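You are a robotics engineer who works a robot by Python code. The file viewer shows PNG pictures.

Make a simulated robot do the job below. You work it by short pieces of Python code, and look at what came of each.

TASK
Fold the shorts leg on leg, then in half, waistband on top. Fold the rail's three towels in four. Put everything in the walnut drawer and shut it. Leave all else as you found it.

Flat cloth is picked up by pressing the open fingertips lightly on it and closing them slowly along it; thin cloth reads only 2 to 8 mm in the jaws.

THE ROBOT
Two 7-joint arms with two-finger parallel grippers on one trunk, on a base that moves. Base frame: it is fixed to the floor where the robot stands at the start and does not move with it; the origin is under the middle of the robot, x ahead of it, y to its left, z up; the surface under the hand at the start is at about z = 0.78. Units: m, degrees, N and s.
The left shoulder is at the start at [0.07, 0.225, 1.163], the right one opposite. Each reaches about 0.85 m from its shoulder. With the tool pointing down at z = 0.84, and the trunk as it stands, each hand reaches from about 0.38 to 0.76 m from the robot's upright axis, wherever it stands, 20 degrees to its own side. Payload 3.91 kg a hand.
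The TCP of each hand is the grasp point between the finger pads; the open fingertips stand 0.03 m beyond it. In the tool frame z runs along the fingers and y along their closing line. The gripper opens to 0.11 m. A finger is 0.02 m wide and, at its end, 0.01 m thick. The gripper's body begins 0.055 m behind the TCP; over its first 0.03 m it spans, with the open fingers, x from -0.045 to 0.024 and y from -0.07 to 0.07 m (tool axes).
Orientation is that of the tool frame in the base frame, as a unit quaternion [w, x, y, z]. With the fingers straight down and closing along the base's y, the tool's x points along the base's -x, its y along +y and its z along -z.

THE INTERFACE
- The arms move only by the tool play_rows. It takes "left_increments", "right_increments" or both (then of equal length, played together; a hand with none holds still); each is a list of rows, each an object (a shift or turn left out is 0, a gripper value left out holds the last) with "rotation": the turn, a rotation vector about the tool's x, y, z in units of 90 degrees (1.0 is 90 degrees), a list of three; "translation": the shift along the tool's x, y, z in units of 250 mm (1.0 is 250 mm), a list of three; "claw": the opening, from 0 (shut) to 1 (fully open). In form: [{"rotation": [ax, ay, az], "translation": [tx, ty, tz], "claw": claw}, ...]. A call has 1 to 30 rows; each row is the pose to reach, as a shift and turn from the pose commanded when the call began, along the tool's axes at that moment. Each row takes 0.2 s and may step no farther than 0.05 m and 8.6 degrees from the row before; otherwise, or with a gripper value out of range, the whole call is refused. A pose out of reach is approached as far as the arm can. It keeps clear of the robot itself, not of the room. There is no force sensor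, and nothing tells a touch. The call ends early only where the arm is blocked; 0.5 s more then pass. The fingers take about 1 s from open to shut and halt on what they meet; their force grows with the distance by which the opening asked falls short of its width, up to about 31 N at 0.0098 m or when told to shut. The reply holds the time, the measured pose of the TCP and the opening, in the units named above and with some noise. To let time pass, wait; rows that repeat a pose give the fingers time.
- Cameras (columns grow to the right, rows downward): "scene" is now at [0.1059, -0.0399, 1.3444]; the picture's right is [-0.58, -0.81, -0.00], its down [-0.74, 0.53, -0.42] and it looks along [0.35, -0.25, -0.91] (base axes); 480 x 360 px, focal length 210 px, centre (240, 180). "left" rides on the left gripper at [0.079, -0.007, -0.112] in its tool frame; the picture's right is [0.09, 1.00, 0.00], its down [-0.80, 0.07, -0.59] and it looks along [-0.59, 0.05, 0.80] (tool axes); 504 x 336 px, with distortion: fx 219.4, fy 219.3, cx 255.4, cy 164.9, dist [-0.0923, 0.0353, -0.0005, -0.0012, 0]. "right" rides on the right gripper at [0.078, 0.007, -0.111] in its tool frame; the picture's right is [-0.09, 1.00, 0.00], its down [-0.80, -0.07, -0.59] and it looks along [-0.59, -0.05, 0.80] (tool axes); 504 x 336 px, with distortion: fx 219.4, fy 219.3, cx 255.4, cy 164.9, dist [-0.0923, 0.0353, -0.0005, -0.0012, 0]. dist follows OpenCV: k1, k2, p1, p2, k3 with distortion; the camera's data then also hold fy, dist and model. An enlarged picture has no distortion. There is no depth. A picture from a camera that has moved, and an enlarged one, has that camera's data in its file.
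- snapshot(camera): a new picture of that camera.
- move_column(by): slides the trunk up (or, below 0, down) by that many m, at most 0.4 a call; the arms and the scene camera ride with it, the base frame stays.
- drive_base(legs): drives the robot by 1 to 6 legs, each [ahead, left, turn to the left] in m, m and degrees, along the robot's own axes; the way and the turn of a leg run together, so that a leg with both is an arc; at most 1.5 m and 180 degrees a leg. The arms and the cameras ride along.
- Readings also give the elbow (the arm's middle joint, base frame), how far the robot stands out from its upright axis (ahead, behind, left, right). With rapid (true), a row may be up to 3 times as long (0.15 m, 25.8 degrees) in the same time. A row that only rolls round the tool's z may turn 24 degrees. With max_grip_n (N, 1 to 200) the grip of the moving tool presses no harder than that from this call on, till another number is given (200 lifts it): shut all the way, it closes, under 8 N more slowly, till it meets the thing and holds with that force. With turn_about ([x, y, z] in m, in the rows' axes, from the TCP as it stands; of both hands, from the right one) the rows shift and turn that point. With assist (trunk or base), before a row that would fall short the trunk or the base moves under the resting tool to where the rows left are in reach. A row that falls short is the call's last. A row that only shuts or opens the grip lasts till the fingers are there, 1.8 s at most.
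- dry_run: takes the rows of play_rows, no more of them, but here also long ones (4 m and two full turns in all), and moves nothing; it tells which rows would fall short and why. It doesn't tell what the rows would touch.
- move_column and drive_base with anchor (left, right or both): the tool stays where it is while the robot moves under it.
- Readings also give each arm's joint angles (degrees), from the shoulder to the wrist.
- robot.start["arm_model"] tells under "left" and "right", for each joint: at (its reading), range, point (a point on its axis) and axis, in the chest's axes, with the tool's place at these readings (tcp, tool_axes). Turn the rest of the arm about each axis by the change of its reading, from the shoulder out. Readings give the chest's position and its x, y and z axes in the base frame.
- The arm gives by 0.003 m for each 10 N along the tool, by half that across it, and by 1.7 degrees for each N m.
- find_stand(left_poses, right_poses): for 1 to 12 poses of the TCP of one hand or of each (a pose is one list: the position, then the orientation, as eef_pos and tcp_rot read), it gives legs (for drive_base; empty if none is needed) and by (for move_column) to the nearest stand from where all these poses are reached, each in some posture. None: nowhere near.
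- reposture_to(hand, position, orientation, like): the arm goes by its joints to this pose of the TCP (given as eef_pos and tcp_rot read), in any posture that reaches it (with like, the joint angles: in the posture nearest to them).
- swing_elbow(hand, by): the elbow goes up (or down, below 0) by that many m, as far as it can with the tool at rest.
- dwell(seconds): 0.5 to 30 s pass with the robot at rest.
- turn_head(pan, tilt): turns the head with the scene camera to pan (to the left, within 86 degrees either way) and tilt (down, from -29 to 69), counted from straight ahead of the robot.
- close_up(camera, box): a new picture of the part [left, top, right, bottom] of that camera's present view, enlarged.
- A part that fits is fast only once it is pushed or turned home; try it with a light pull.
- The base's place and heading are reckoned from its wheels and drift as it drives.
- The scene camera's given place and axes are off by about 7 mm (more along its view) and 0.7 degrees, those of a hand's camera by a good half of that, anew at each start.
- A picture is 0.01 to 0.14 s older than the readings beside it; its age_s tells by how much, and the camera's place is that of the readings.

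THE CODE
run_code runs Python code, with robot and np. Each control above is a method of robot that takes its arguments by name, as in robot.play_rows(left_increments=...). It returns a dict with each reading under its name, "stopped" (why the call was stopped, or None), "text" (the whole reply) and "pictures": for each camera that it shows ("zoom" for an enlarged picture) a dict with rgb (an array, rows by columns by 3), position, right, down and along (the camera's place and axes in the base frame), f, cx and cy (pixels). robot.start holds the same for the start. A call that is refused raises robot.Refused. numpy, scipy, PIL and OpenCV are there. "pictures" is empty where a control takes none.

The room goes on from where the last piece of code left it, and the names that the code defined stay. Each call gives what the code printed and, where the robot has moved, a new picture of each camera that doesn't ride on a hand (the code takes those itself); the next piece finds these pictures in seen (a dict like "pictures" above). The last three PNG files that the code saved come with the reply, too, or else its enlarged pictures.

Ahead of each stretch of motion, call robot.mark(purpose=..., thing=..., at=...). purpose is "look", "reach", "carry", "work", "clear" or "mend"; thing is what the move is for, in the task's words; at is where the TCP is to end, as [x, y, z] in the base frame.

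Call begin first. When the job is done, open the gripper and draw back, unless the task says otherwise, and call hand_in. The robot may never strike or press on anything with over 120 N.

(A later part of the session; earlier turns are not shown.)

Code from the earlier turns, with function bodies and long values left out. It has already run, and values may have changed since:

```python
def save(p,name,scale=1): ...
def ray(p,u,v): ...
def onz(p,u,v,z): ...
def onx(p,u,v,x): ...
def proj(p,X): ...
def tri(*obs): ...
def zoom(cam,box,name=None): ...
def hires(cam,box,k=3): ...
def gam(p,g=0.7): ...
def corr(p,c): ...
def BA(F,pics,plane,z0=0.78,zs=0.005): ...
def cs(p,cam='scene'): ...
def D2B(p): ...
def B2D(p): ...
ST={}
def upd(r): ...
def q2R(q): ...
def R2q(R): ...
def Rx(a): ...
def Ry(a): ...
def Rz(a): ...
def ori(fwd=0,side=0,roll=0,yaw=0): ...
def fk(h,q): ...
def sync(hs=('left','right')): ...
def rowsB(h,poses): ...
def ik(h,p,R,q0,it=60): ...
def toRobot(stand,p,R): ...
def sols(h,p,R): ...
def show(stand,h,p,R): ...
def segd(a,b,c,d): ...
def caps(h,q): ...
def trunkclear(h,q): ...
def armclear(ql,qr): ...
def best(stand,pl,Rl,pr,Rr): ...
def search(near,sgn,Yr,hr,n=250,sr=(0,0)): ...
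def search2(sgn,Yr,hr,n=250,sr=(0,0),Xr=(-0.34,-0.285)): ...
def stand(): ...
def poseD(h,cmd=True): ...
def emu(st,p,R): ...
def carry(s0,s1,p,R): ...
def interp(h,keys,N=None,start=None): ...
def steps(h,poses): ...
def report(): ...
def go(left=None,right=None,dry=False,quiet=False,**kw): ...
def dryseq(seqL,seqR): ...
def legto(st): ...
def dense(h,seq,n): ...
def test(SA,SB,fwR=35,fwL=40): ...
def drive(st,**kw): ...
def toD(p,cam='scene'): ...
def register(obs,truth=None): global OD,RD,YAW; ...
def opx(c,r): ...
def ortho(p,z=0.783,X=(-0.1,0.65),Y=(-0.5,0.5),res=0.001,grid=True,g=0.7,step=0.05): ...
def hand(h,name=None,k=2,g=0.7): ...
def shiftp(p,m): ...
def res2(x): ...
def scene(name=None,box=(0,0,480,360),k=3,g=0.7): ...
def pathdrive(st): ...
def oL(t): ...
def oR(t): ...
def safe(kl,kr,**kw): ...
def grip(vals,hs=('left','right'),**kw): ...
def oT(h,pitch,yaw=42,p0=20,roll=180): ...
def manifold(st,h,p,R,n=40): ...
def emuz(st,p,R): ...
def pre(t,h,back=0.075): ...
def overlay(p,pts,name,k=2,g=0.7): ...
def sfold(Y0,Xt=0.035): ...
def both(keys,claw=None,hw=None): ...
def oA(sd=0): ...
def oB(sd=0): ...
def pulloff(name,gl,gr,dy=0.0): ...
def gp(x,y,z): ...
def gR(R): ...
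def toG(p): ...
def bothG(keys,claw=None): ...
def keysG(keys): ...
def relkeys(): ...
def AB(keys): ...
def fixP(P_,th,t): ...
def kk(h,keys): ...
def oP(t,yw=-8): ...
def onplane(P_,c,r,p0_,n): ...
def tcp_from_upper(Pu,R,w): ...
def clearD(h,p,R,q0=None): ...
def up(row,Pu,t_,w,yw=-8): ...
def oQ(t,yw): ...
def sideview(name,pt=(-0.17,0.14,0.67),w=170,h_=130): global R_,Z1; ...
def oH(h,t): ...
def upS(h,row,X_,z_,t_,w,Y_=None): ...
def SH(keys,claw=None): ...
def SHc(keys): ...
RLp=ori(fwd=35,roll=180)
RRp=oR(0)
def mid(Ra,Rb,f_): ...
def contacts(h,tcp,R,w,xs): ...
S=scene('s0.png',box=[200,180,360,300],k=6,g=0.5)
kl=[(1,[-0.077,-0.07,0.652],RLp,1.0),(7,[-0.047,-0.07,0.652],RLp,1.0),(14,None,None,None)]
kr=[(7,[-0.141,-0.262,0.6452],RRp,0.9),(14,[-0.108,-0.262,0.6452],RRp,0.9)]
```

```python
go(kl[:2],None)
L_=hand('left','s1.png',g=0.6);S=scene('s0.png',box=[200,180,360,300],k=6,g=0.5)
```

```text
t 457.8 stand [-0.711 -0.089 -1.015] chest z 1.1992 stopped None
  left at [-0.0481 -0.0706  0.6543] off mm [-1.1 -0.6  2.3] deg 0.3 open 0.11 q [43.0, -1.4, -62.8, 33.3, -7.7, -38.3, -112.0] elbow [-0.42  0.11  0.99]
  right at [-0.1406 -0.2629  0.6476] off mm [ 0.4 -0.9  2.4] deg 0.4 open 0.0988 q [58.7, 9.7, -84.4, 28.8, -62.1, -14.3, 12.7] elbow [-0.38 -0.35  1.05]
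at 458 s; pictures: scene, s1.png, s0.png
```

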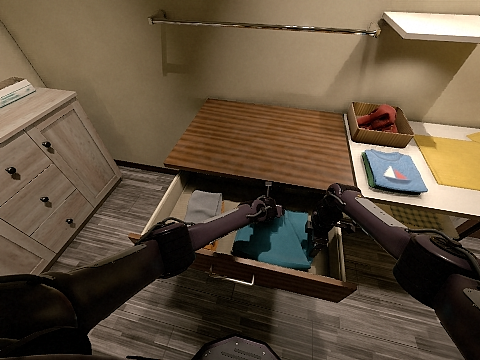

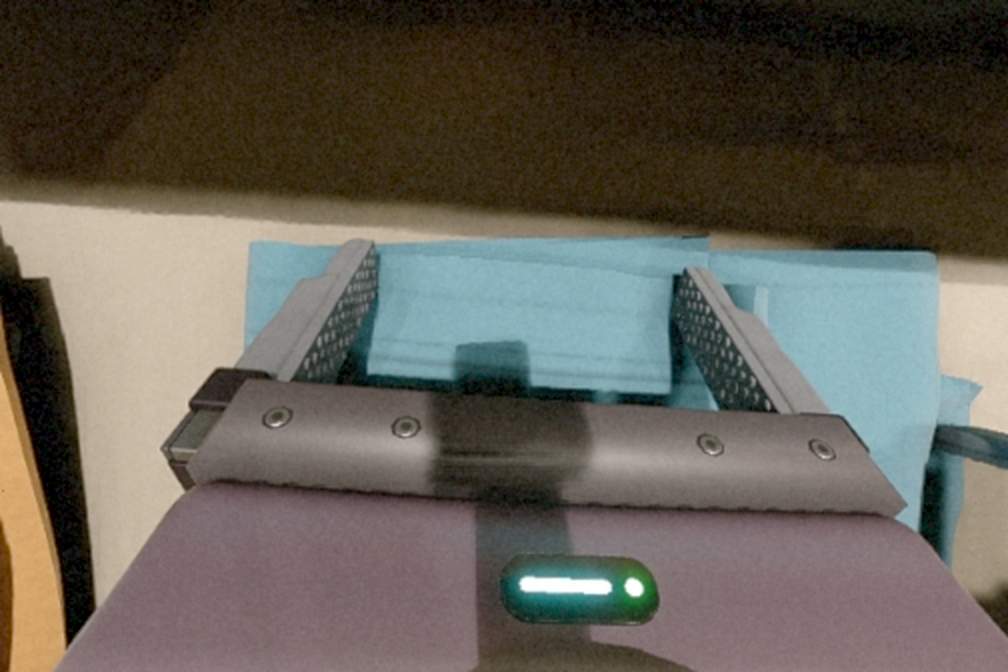

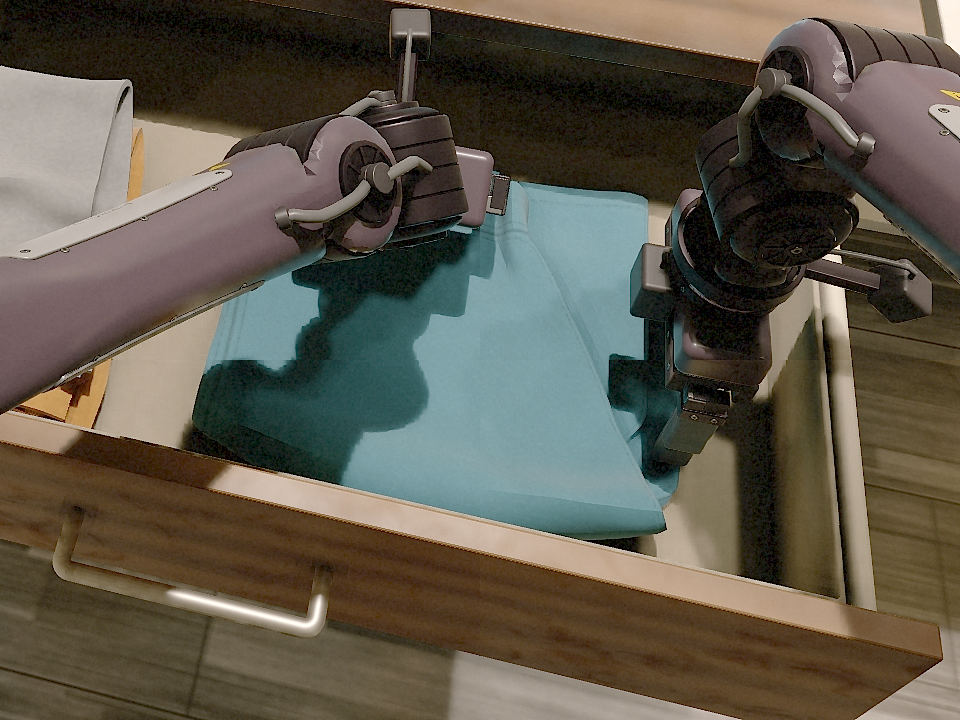

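```python
go([(1,[-0.048,-0.07,0.651],RLp,1.0)],[(8,[-0.107,-0.262,0.6452],RRp,0.9)])
L_=hand('left','s1.png',g=0.6);S=scene('s0.png',box=[200,180,360,300],k=6,g=0.5);R_=hand('right','s2.png',g=0.6)
```

```text
t 460.3 stand [-0.711 -0.089 -1.015] chest z 1.1993 stopped None
  left at [-0.0463 -0.0698  0.6542] off mm [1.7 0.2 3.2] deg 0.5 open 0.11 q [42.9, -1.8, -62.2, 32.5, -6.7, -37.7, -113.2] elbow [-0.42  0.11  0.99]
  right at [-0.1093 -0.2617  0.6476] off mm [-2.3  0.3  2.4] deg 0.4 open 0.0988 q [58.3, -1.6, -39.6, 0.9, -45.4, -42.5, -32.2] elbow [-0.38 -0.3   1.06]
at 461 s; pictures: scene, s1.png, s0.png, s2.png
```

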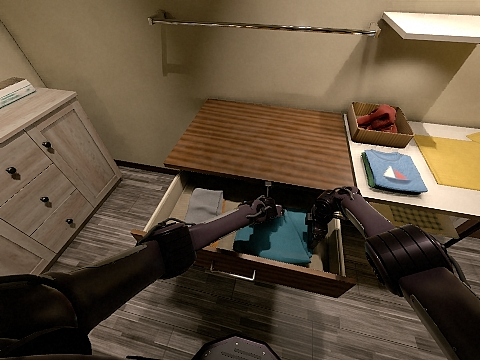

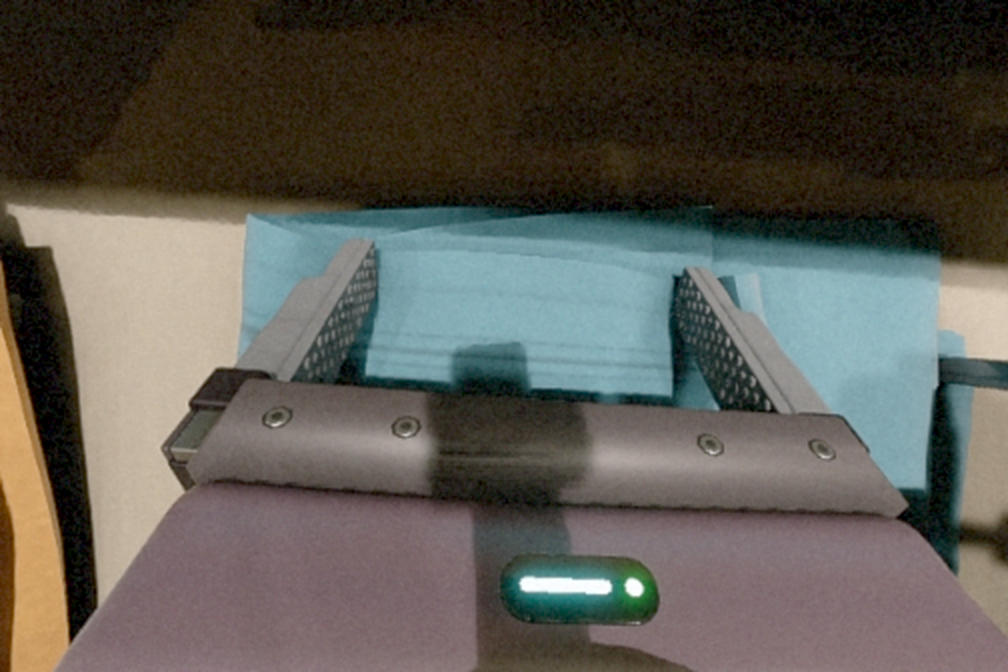

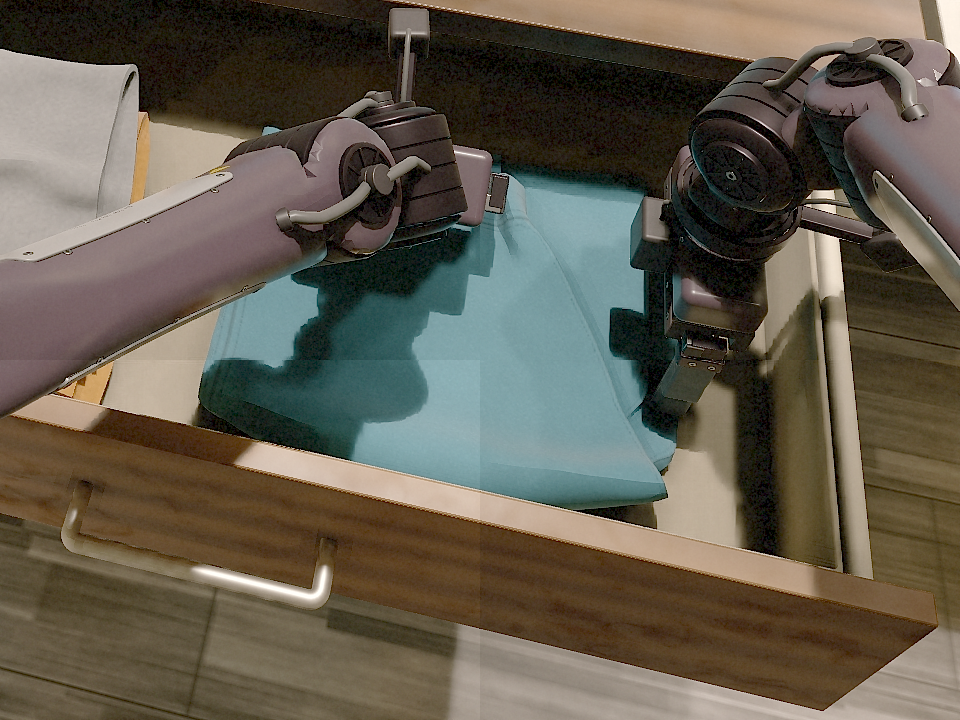

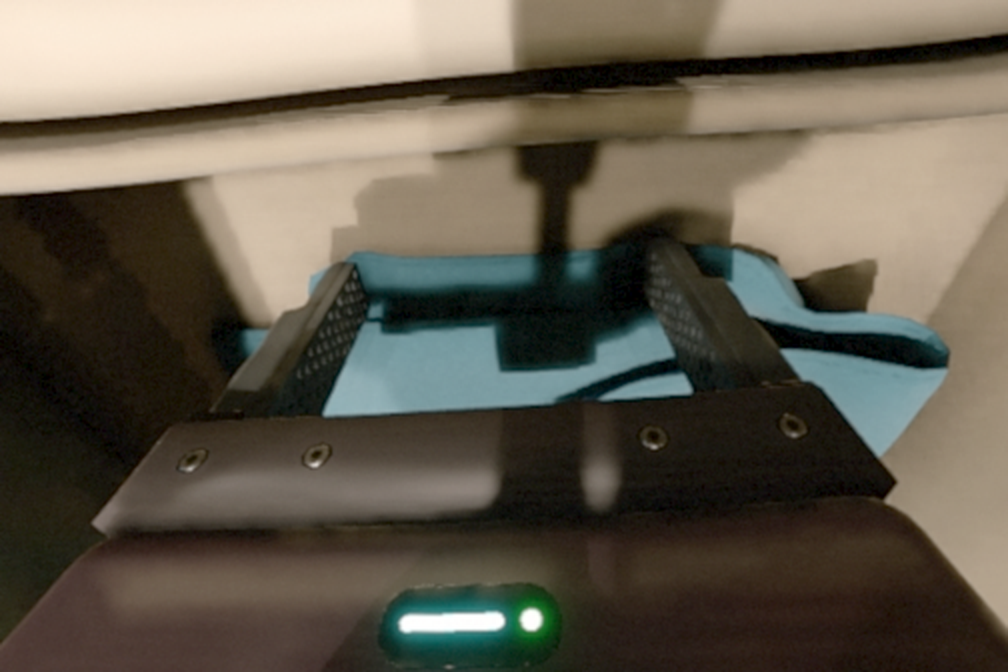

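```python
RL2=ori(fwd=45,roll=180)
def tcpL(Xc,R,zc): return np.array([Xc,-0.07,zc])-0.03*R[:,2]+0.01*R[:,0]
p_=tcpL(-0.039,RLp,0.621);print(p_)
kl=[(5,tcpL(-0.024,RL2,0.6215),RL2,1.0)]
kr=[(2,[-0.116,-0.262,0.668],oR(4),0.9),(6,[-0.12,-0.262,0.71],oR(25),0.5)]
print(clearD('left',kl[0][1],RL2))
if safe(kl,kr):
    L_=hand('left','s1.png',g=0.5);S=scene('s0.png',box=[200,180,360,300],k=6,g=0.5);R_=hand('right','s2.png',g=0.5)
```

```text
[-0.048  -0.07    0.6513]
(array([  44.,   -9.,  -68.,   17.,    5.,  -26., -113.]), np.float64(0.0002), {'front': (0.083, 1), 'front2': (0.094, 1), 'sideL': (0.314, 4), 'sideR': (0.174, 4)})
{'left': (0.003, 2.0), 'right': (0.013, 5.3)} 6
every row is in reach
t 462.8 stand [-0.711 -0.089 -1.015] chest z 1.1989 stopped None
  left at [-0.0383 -0.0711  0.6523] off mm [-0.2 -1.1  2.5] deg 0.2 open 0.11 q [41.3, -2.3, -69.1, 31.0, 5.6, -32.2, -113.3] elbow [-0.43  0.1   0.98]
  right at [-0.1196 -0.2626  0.7115] off mm [ 0.4 -0.6  1.5] deg 0.2 open 0.0548 q [42.5, 31.7, -63.0, 73.6, -42.8, -43.2, 5.5] elbow [-0.46 -0.46  1.01]
at 463 s; pictures: scene, s1.png, s0.png, s2.png
```

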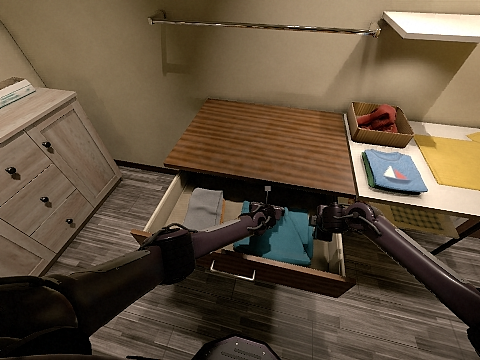

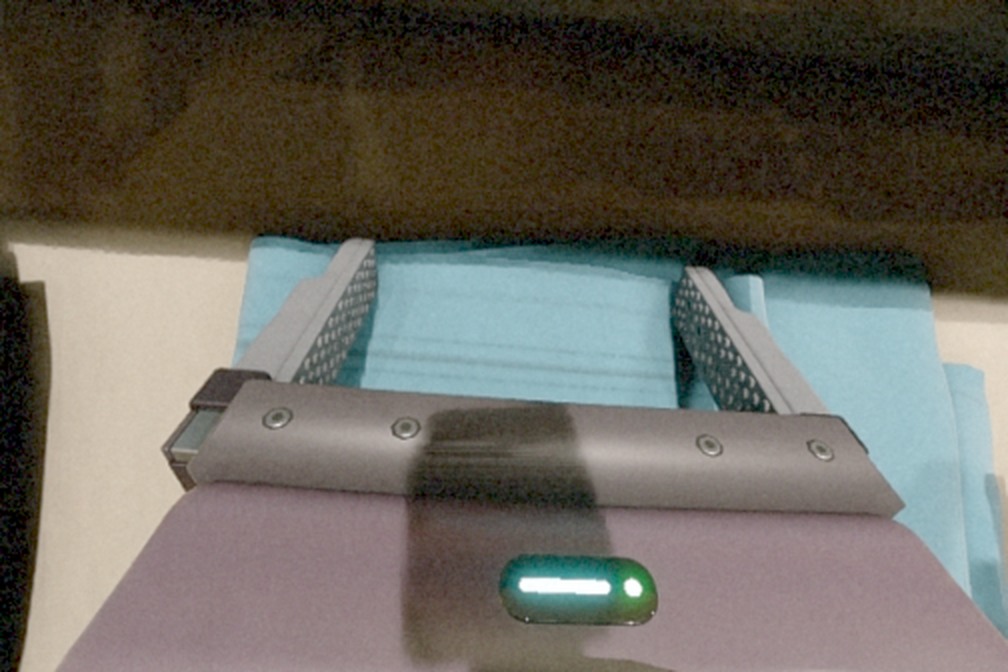

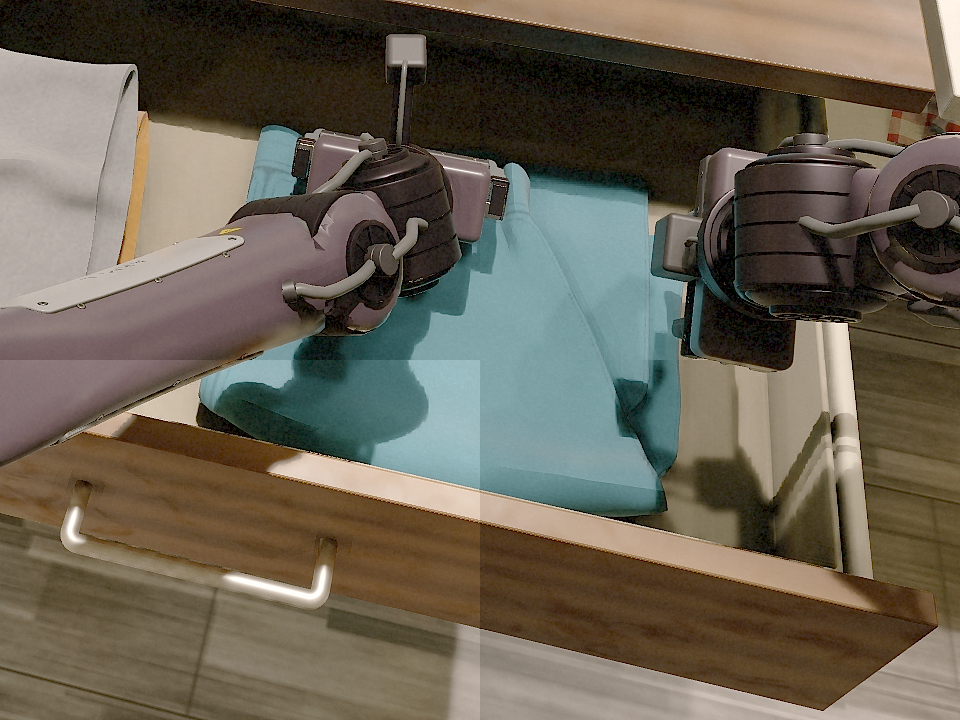

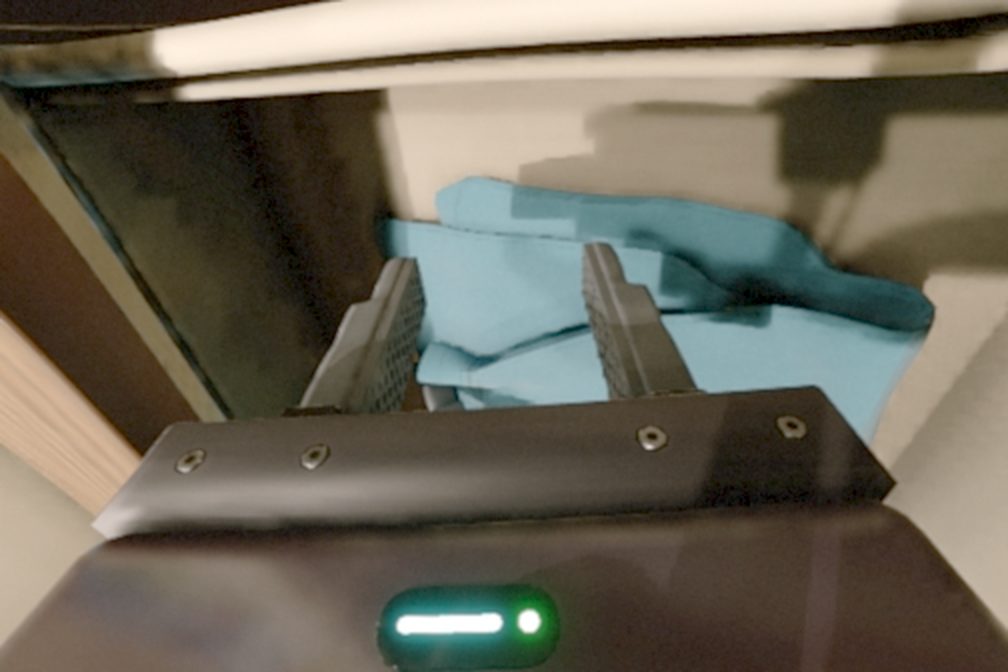

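```python
th_=tri((L_,929/2,268/2),(R_,374/2,213/2));bh_=tri((L_,982/2,370/2),(R_,438/2,190/2));print(th_,bh_,np.linalg.norm(th_[0]-bh_[0]))
for c,r in((470,177),(560,192),(700,203),(450,225),(560,240)): print(np.round(onz(R_,c/2,r/2,0.621),3))
print('handle',np.round(onz(S,320,602,0.681),3))
```

```text
(array([ 0.0071, -0.2518,  0.6201]), [0.0013, 0.0013]) (array([-0.0394, -0.2687,  0.6214]), [0.0009, 0.0009]) 0.049564355579331275
[-0.061 -0.276  0.621]
[-0.107 -0.272  0.621]
[-0.167 -0.272  0.621]
[-0.044 -0.249  0.621]
[-0.106 -0.248  0.621]
handle [-0.346 -0.069  0.681]
at 463 s; pictures: none, as the robot has not moved
```

```python
R25=oR(25)
kr=[(4,[-0.083,-0.2645,0.668],R25,0.05),(6,[-0.081,-0.2645,0.6468],R25,0.05)]
go(None,kr+[(14,[-0.047,-0.2635,0.6468],R25,0.05)],dry=True)
go(None,kr)
if ST['right_opening']>0.012: grip([0.05],hs=('right',))
R_=hand('right','s2.png',g=0.5)
```

```text
{'right': (0.017, 0.0)} 14
every row is in reach
t 464.4 stand [-0.711 -0.089 -1.015] chest z 1.1991 stopped None
  left at [-0.038  -0.0711  0.6525] off mm [ 0.1 -1.1  2.7] deg 0.3 open 0.11 q [41.3, -2.4, -69.2, 30.8, 5.7, -32.1, -113.3] elbow [-0.43  0.1   0.98]
  right at [-0.08   -0.2646  0.65  ] off mm [ 1.  -0.1  3.2] deg 0.2 open 0.0053 q [45.4, 20.4, -67.4, 49.2, -32.3, -33.4, -5.3] elbow [-0.43 -0.41  1.  ]
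at 464 s; pictures: scene, s2.png
```

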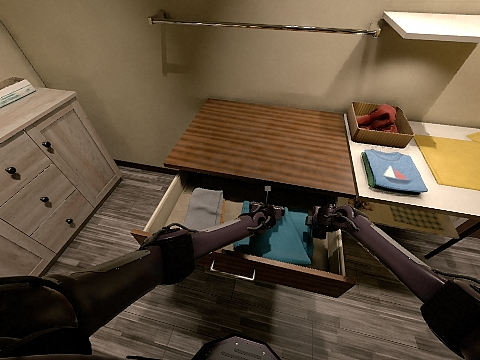

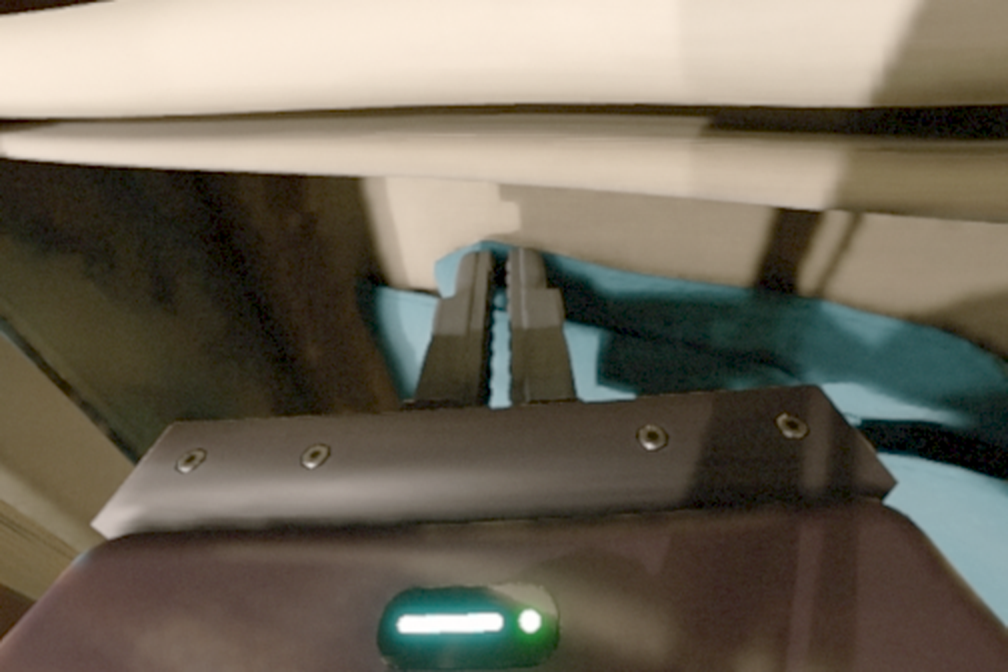

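```python
go(None,[(1,[-0.079,-0.2645,0.6474],R25,0.05),(8,[-0.048,-0.2635,0.6474],R25,0.05)])
L_=hand('left','s1.png',g=0.45);S=scene('s0.png',box=[200,180,360,300],k=6,g=0.45);R_=hand('right','s2.png',g=0.45)
```

```text
t 466.4 stand [-0.711 -0.089 -1.015] chest z 1.199 stopped None
  left at [-0.0371 -0.0708  0.6529] off mm [ 1.  -0.8  3.1] deg 0.4 open 0.11 q [41.4, -2.5, -69.2, 30.4, 5.8, -31.8, -113.3] elbow [-0.43  0.1   0.98]
  right at [-0.0484 -0.2635  0.6502] off mm [-0.4 -0.   2.8] deg 0.3 open 0.0057 q [49.8, 12.8, -66.8, 34.0, -32.1, -28.1, -10.1] elbow [-0.41 -0.37  1.01]
at 466 s; pictures: scene, s1.png, s0.png, s2.png
```

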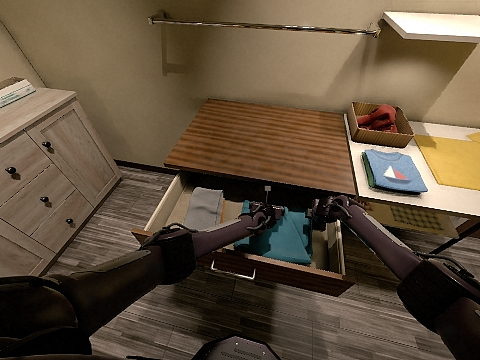

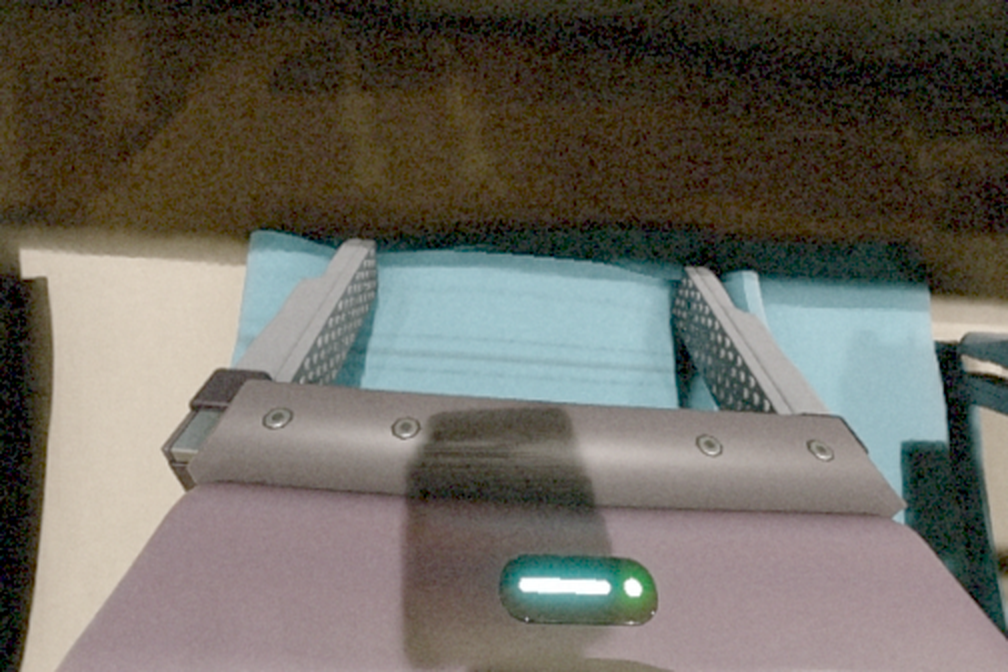

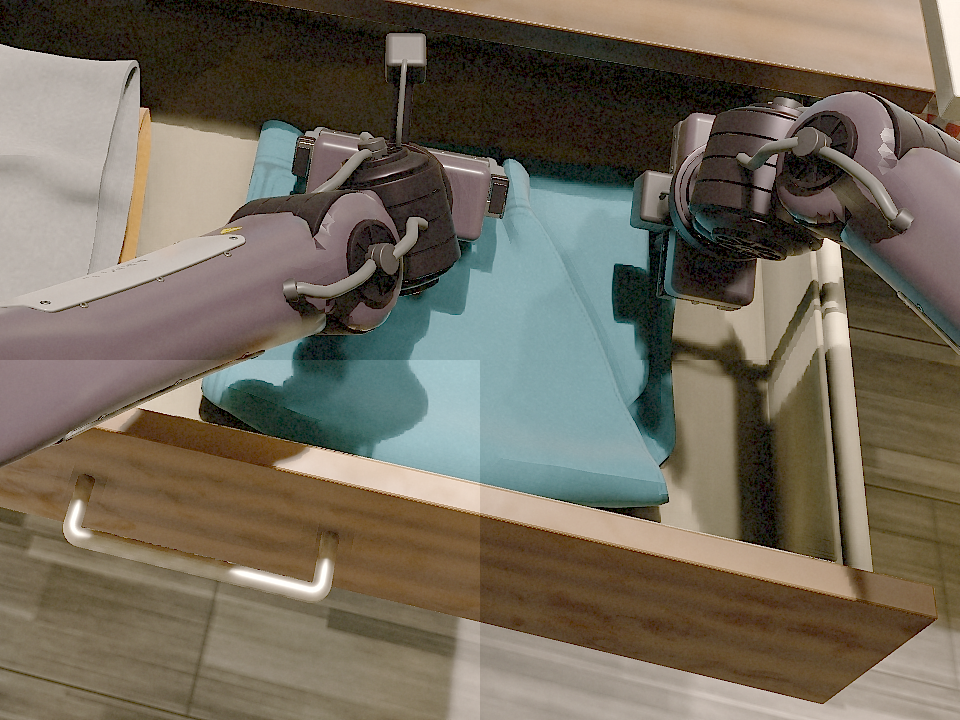

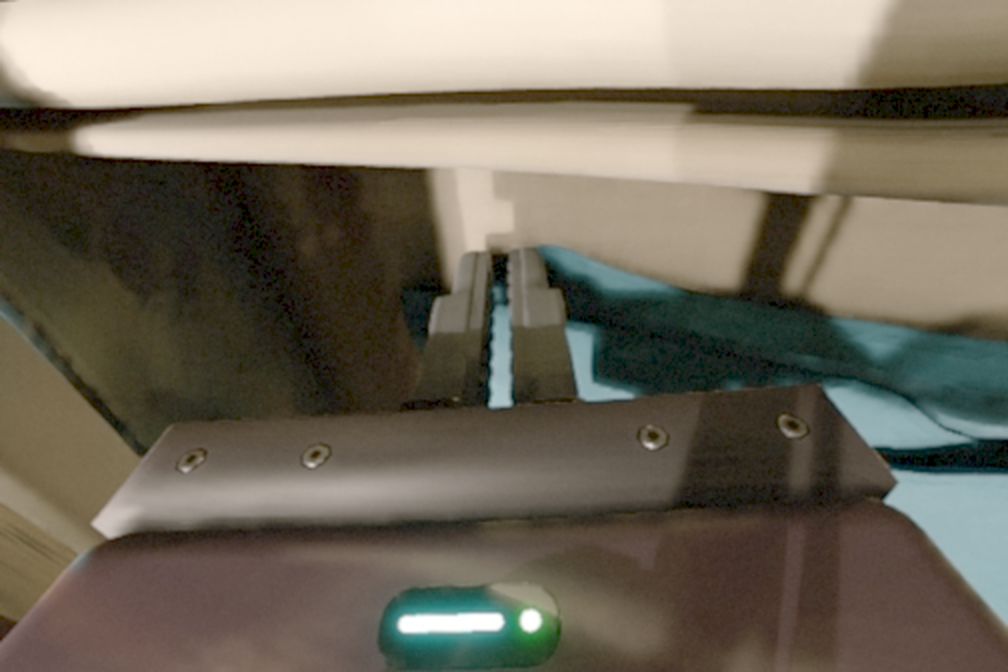

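```python
robot.mark(purpose='clear',thing='shorts',at=[float(x) for x in D2B([-0.30,0.0,0.84])])
Rh=oP(63,-15)
kl=[(3,[-0.055,-0.07,0.685],RL2,1.0),(9,[-0.15,-0.045,0.79],mid(RL2,Rh,0.35),0.8),(16,[-0.31,0.0,0.845],mid(RL2,Rh,0.8),0.5)]
kr=[(3,[-0.06,-0.263,0.69],R25,0.3),(9,[-0.13,-0.275,0.80],oR(30),0.65),(16,[-0.21,-0.30,0.90],oR(36),0.65)]
if safe(kl,kr):
    S=scene('s0.png',box=[140,160,360,310],k=5,g=0.42);R_=hand('right')
    uv=proj(R_,[[-0.11,-0.2,0.625]])[0];l=float(np.clip(uv[0]-90,0,504-180));t=float(np.clip(uv[1]-60,0,336-120))
    zr=robot.close_up(camera='right',box=[l,t,l+180,t+120])['pictures']['zoom'];ZR=toD(zr,'right');save(gam(zr,0.5),'s1.png',2)
    save(ortho(S,z=0.625,X=(-0.32,0.1),Y=(-0.36,0.36),res=0.0007,step=0.05,g=0.42),'s2.png')
```

```text
{'left': (0.031, 5.4), 'right': (0.024, 0.9)} 16
every row is in reach
t 470.6 stand [-0.711 -0.089 -1.015] chest z 1.1994 stopped None
  left at [-0.3109 -0.0003  0.8464] off mm [-0.9 -0.3  1.4] deg 0.2 open 0.0548 q [-7.0, 45.0, -60.0, 129.6, 45.0, -39.7, -90.8] elbow [-0.64  0.34  0.98]
  right at [-0.2098 -0.3003  0.9012] off mm [ 0.2 -0.3  1.2] deg 0.2 open 0.072 q [40.0, 55.2, -47.5, 120.1, -71.2, -50.2, 36.8] elbow [-0.52 -0.55  1.07]
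at 471 s; pictures: scene, s0.png, s1.png, s2.png
```

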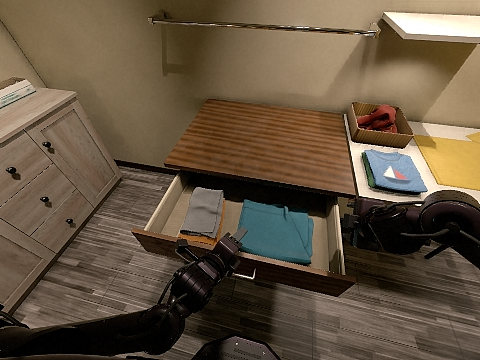

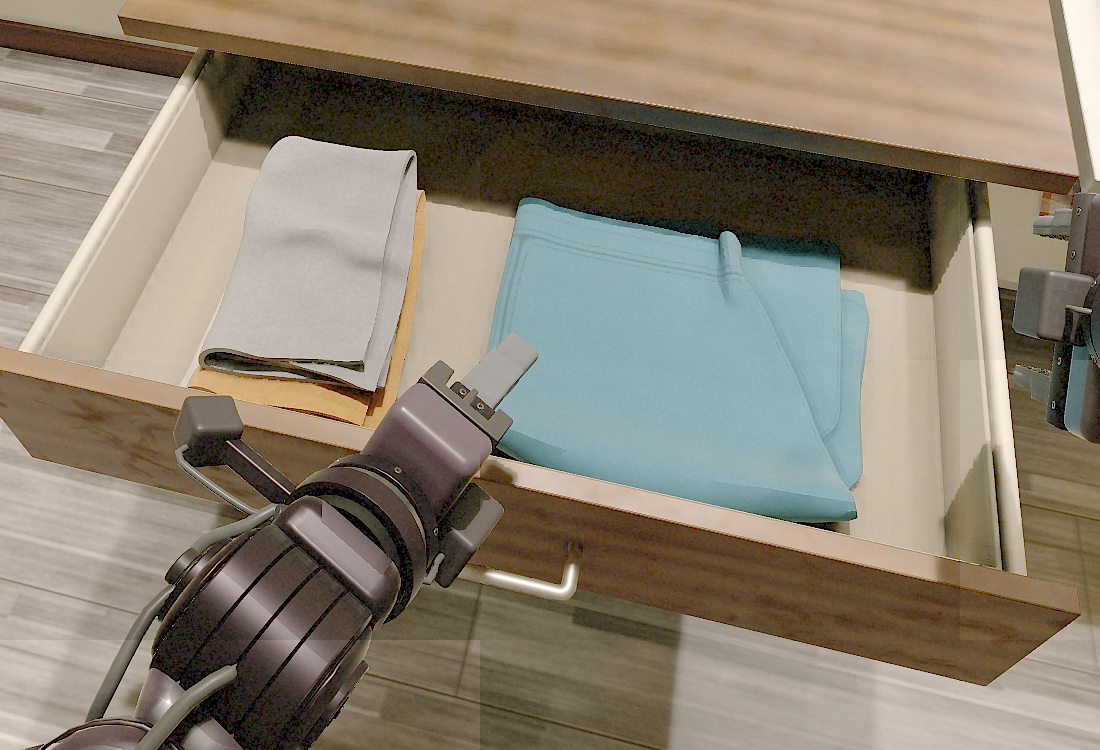

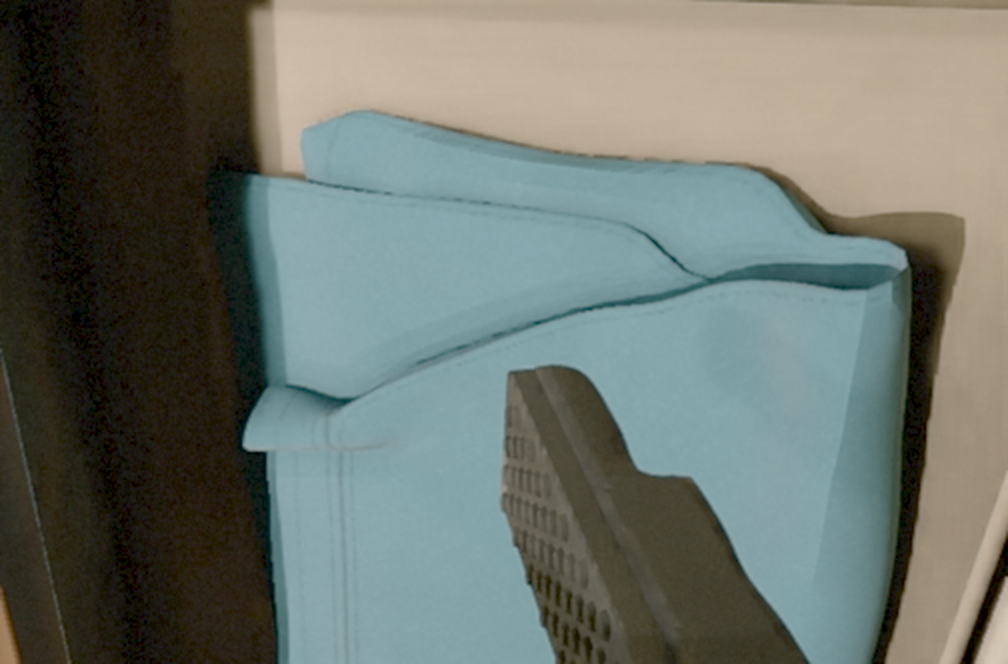

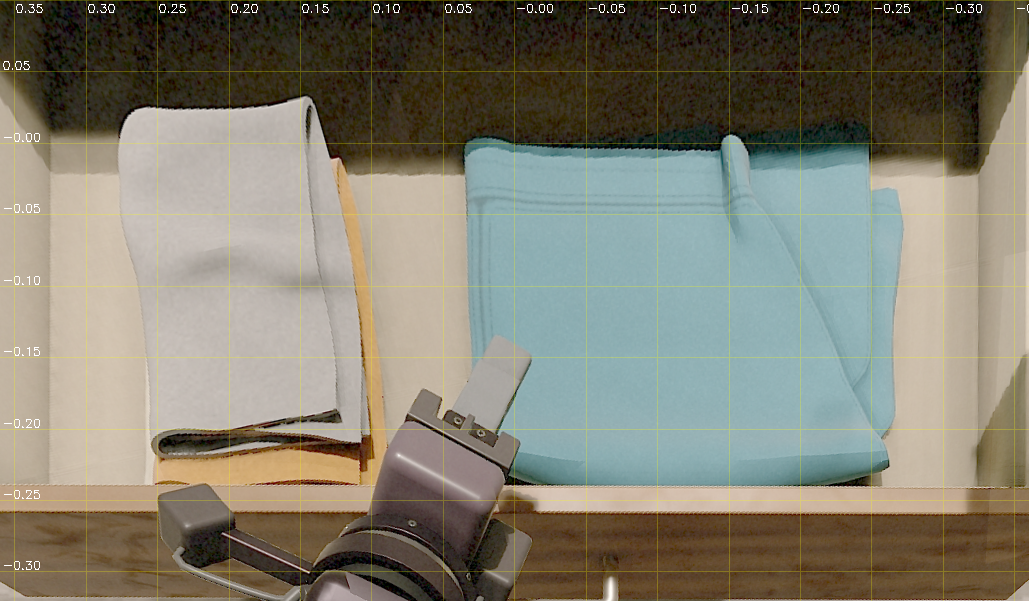

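```python
hx=onz(S,569,593,0.681);print(hx)
print('hems',np.round(onz(ZR,210/2,172/2,0.62),3),np.round(onz(ZR,303/2,130/2,0.621),3))
R0=oP(65,-15);a_=R0[:,2];ph=np.array([hx[0]-0.005,0.0,0.683])
kl=[(4,[ph[0]-0.04,0.008,0.80],oP(63,-15),0.42),(9,ph-0.042*a_,R0,0.42),(12,ph,R0,0.40)]
go(kl+[(21,[-0.17,0,0.683],oP(69,-15),0.4),(30,[-0.012,0,0.683],oP(70,-15),0.4)],None,dry=True);
```

```text
[-0.3406 -0.0688  0.681 ]
hems [ 0.015 -0.246  0.62 ] [-0.031 -0.266  0.621]
{'left': (0.028, 4.2)} 30
every row is in reach
at 471 s; pictures: scene
```

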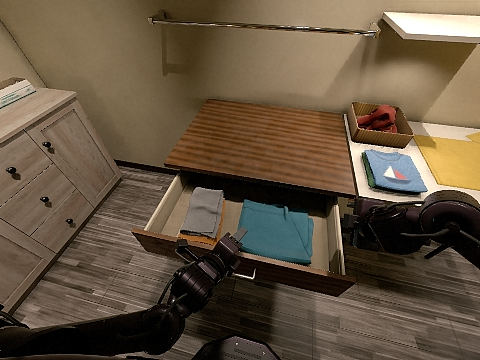

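```python
robot.mark(purpose='mend',thing='shorts (draw the upper leg back level)',at=[float(x) for x in D2B([-0.116,-0.244,0.65])])
kr=[(9,[-0.098,-0.234,0.70],R25,0.1),(12,[-0.088,-0.232,0.650],R25,0.05)]
if safe(kl,kr):
    grip([0.0],hs=('left',))
    R_=hand('right','s2.png',g=0.45);L_=hand('left','s1.png',g=0.5)
```

```text
{'left': (0.028, 4.2), 'right': (0.032, 1.2)} 12
every row is in reach
t 473.6 stand [-0.711 -0.089 -1.015] chest z 1.1994 stopped None
  left at [-0.3463  0.0002  0.6843] off mm [-0.7  0.2  1.3] deg 0.2 open 0.044 q [-12.5, 33.5, -63.3, 96.3, 46.2, -8.0, -65.1] elbow [-0.68  0.29  0.94]
  right at [-0.0867 -0.2317  0.6523] off mm [1.3 0.3 2.3] deg 0.2 open 0.0055 q [45.1, 18.0, -68.2, 50.4, -31.9, -36.5, -3.6] elbow [-0.43 -0.39  1.  ]
t 474.9 stand [-0.711 -0.089 -1.015] chest z 1.1993 stopped None
  left at [-0.3465  0.0002  0.6831] off mm [-0.9  0.2  0.1] deg 1.0 open 0.0115 q [-12.6, 33.3, -63.1, 96.1, 46.1, -7.8, -64.2] elbow [-0.68  0.29  0.94]
  right at [-0.0871 -0.2316  0.6524] off mm [0.9 0.4 2.4] deg 0.3 open 0.0055 q [45.0, 18.1, -68.1, 50.7, -31.9, -36.5, -3.5] elbow [-0.43 -0.39  1.  ]
at 475 s; pictures: scene, s2.png, s1.png
```

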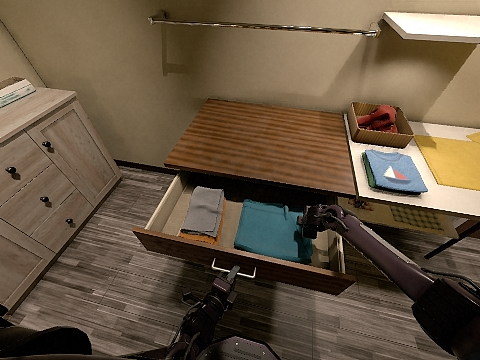

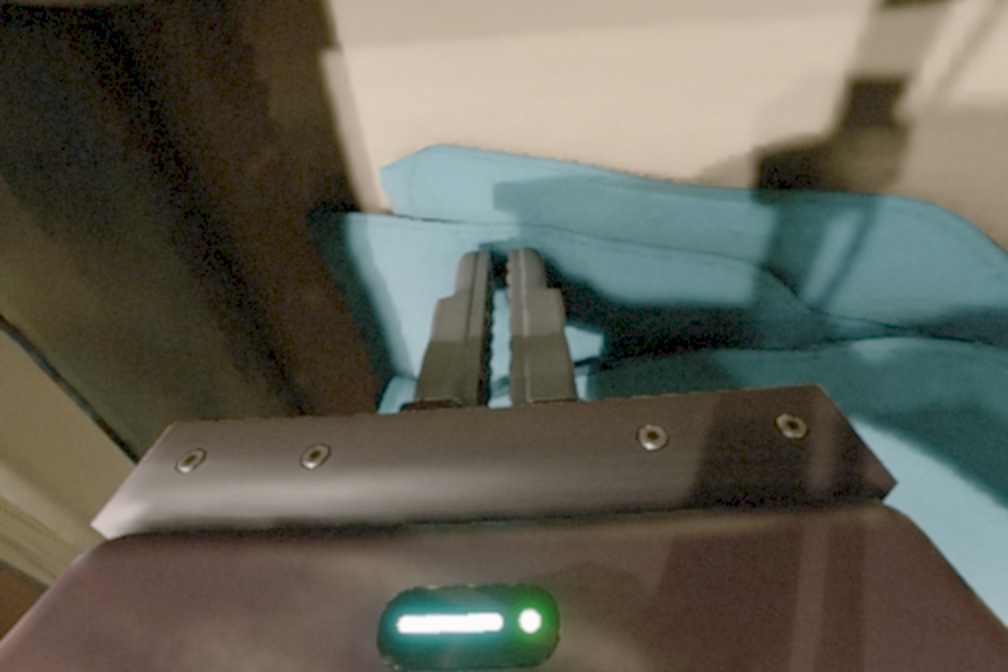

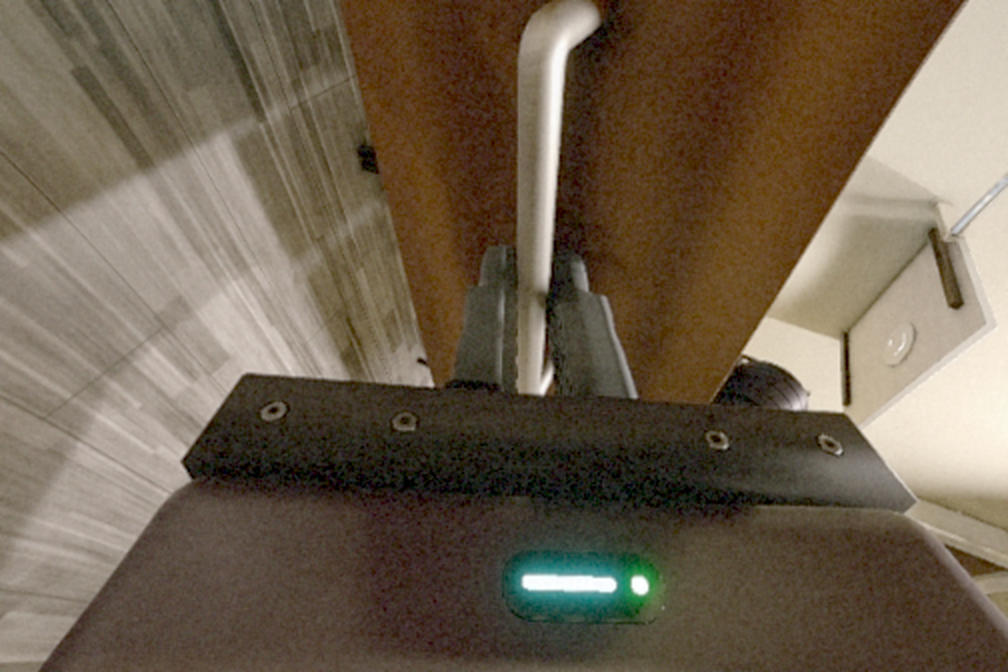

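```python
go(None,[(1,[-0.089,-0.232,0.649],R25,0.05),(7,[-0.117,-0.243,0.649],R25,0.05)])
R_=hand('right','s2.png',g=0.45);S=scene('s0.png',box=[200,180,360,300],k=6,g=0.45)
```

```text
t 476.7 stand [-0.711 -0.089 -1.015] chest z 1.1994 stopped None
  left at [-0.3465  0.0002  0.6831] off mm [-0.9  0.2  0.1] deg 1.0 open 0.0112 q [-12.6, 33.3, -63.1, 96.1, 46.0, -7.9, -64.1] elbow [-0.68  0.29  0.94]
  right at [-0.1153 -0.2415  0.6519] off mm [1.7 1.5 2.9] deg 0.4 open 0.0055 q [41.6, 24.1, -68.3, 60.5, -31.5, -38.9, -1.2] elbow [-0.45 -0.42  0.99]
at 477 s; pictures: scene, s2.png, s0.png
```

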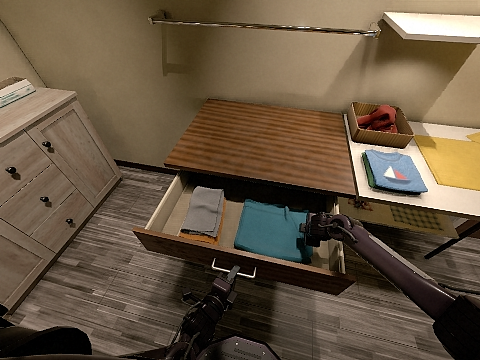

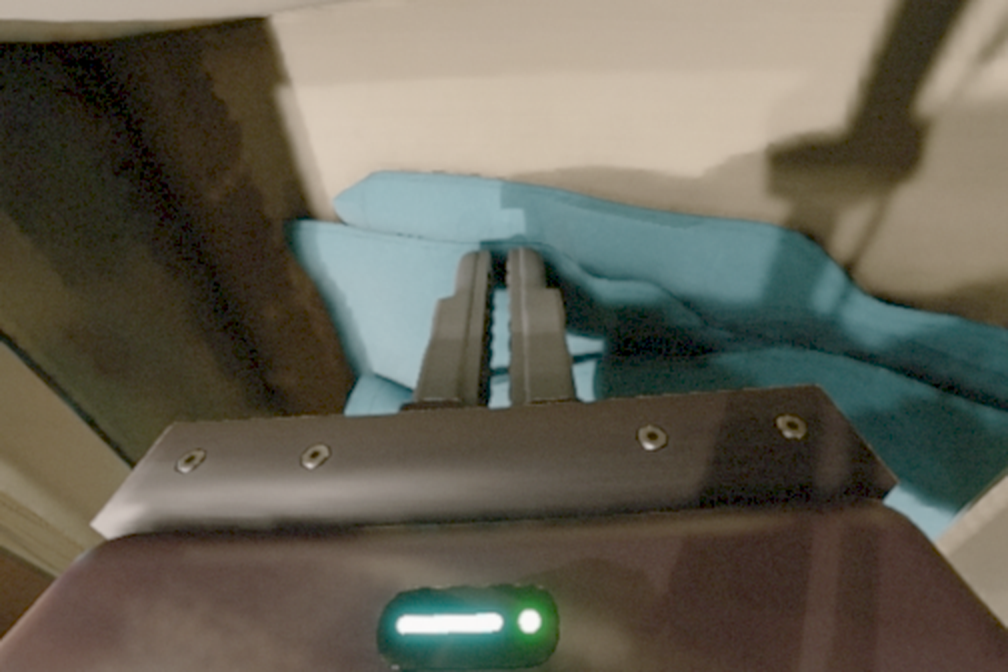

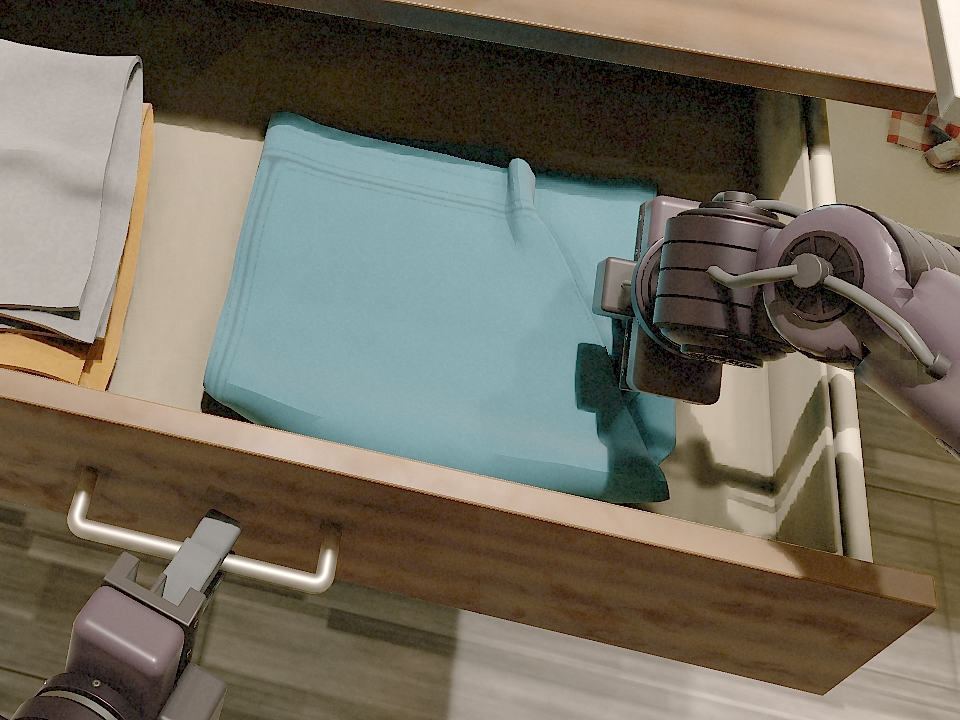

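```python
robot.mark(purpose='clear',thing='shorts',at=[float(x) for x in D2B([-0.22,-0.30,0.91])])
if safe(None,[(3,[-0.125,-0.245,0.695],R25,0.3),(12,[-0.22,-0.30,0.91],oR(36),0.65)]):
    S=scene('s0.png',box=[140,160,360,310],k=5,g=0.42);R_=hand('right')
    uv=proj(R_,[[-0.11,-0.2,0.625]])[0];l=float(np.clip(uv[0]-90,0,504-180));t=float(np.clip(uv[1]-60,0,336-120))
    zr=robot.close_up(camera='right',box=[l,t,l+180,t+120])['pictures']['zoom'];ZR=toD(zr,'right');save(gam(zr,0.45),'s1.png',2)
    save(ortho(S,z=0.622,X=(-0.32,0.1),Y=(-0.36,0.36),res=0.0007,step=0.05,g=0.42),'s2.png')
```

```text
{'right': (0.034, 1.2)} 12
every row is in reach
t 479.5 stand [-0.711 -0.089 -1.015] chest z 1.1992 stopped None
  left at [-0.3456  0.0002  0.6831] off mm [-0.   0.2  0.1] deg 1.1 open 0.0112 q [-12.5, 33.3, -63.0, 96.0, 45.9, -7.8, -63.9] elbow [-0.68  0.29  0.94]
  right at [-0.2197 -0.3     0.9114] off mm [0.3 0.  1.4] deg 0.3 open 0.0715 q [40.6, 55.7, -46.6, 122.7, -75.2, -49.8, 40.7] elbow [-0.51 -0.56  1.07]
at 480 s; pictures: scene, s0.png, s1.png, s2.png
```

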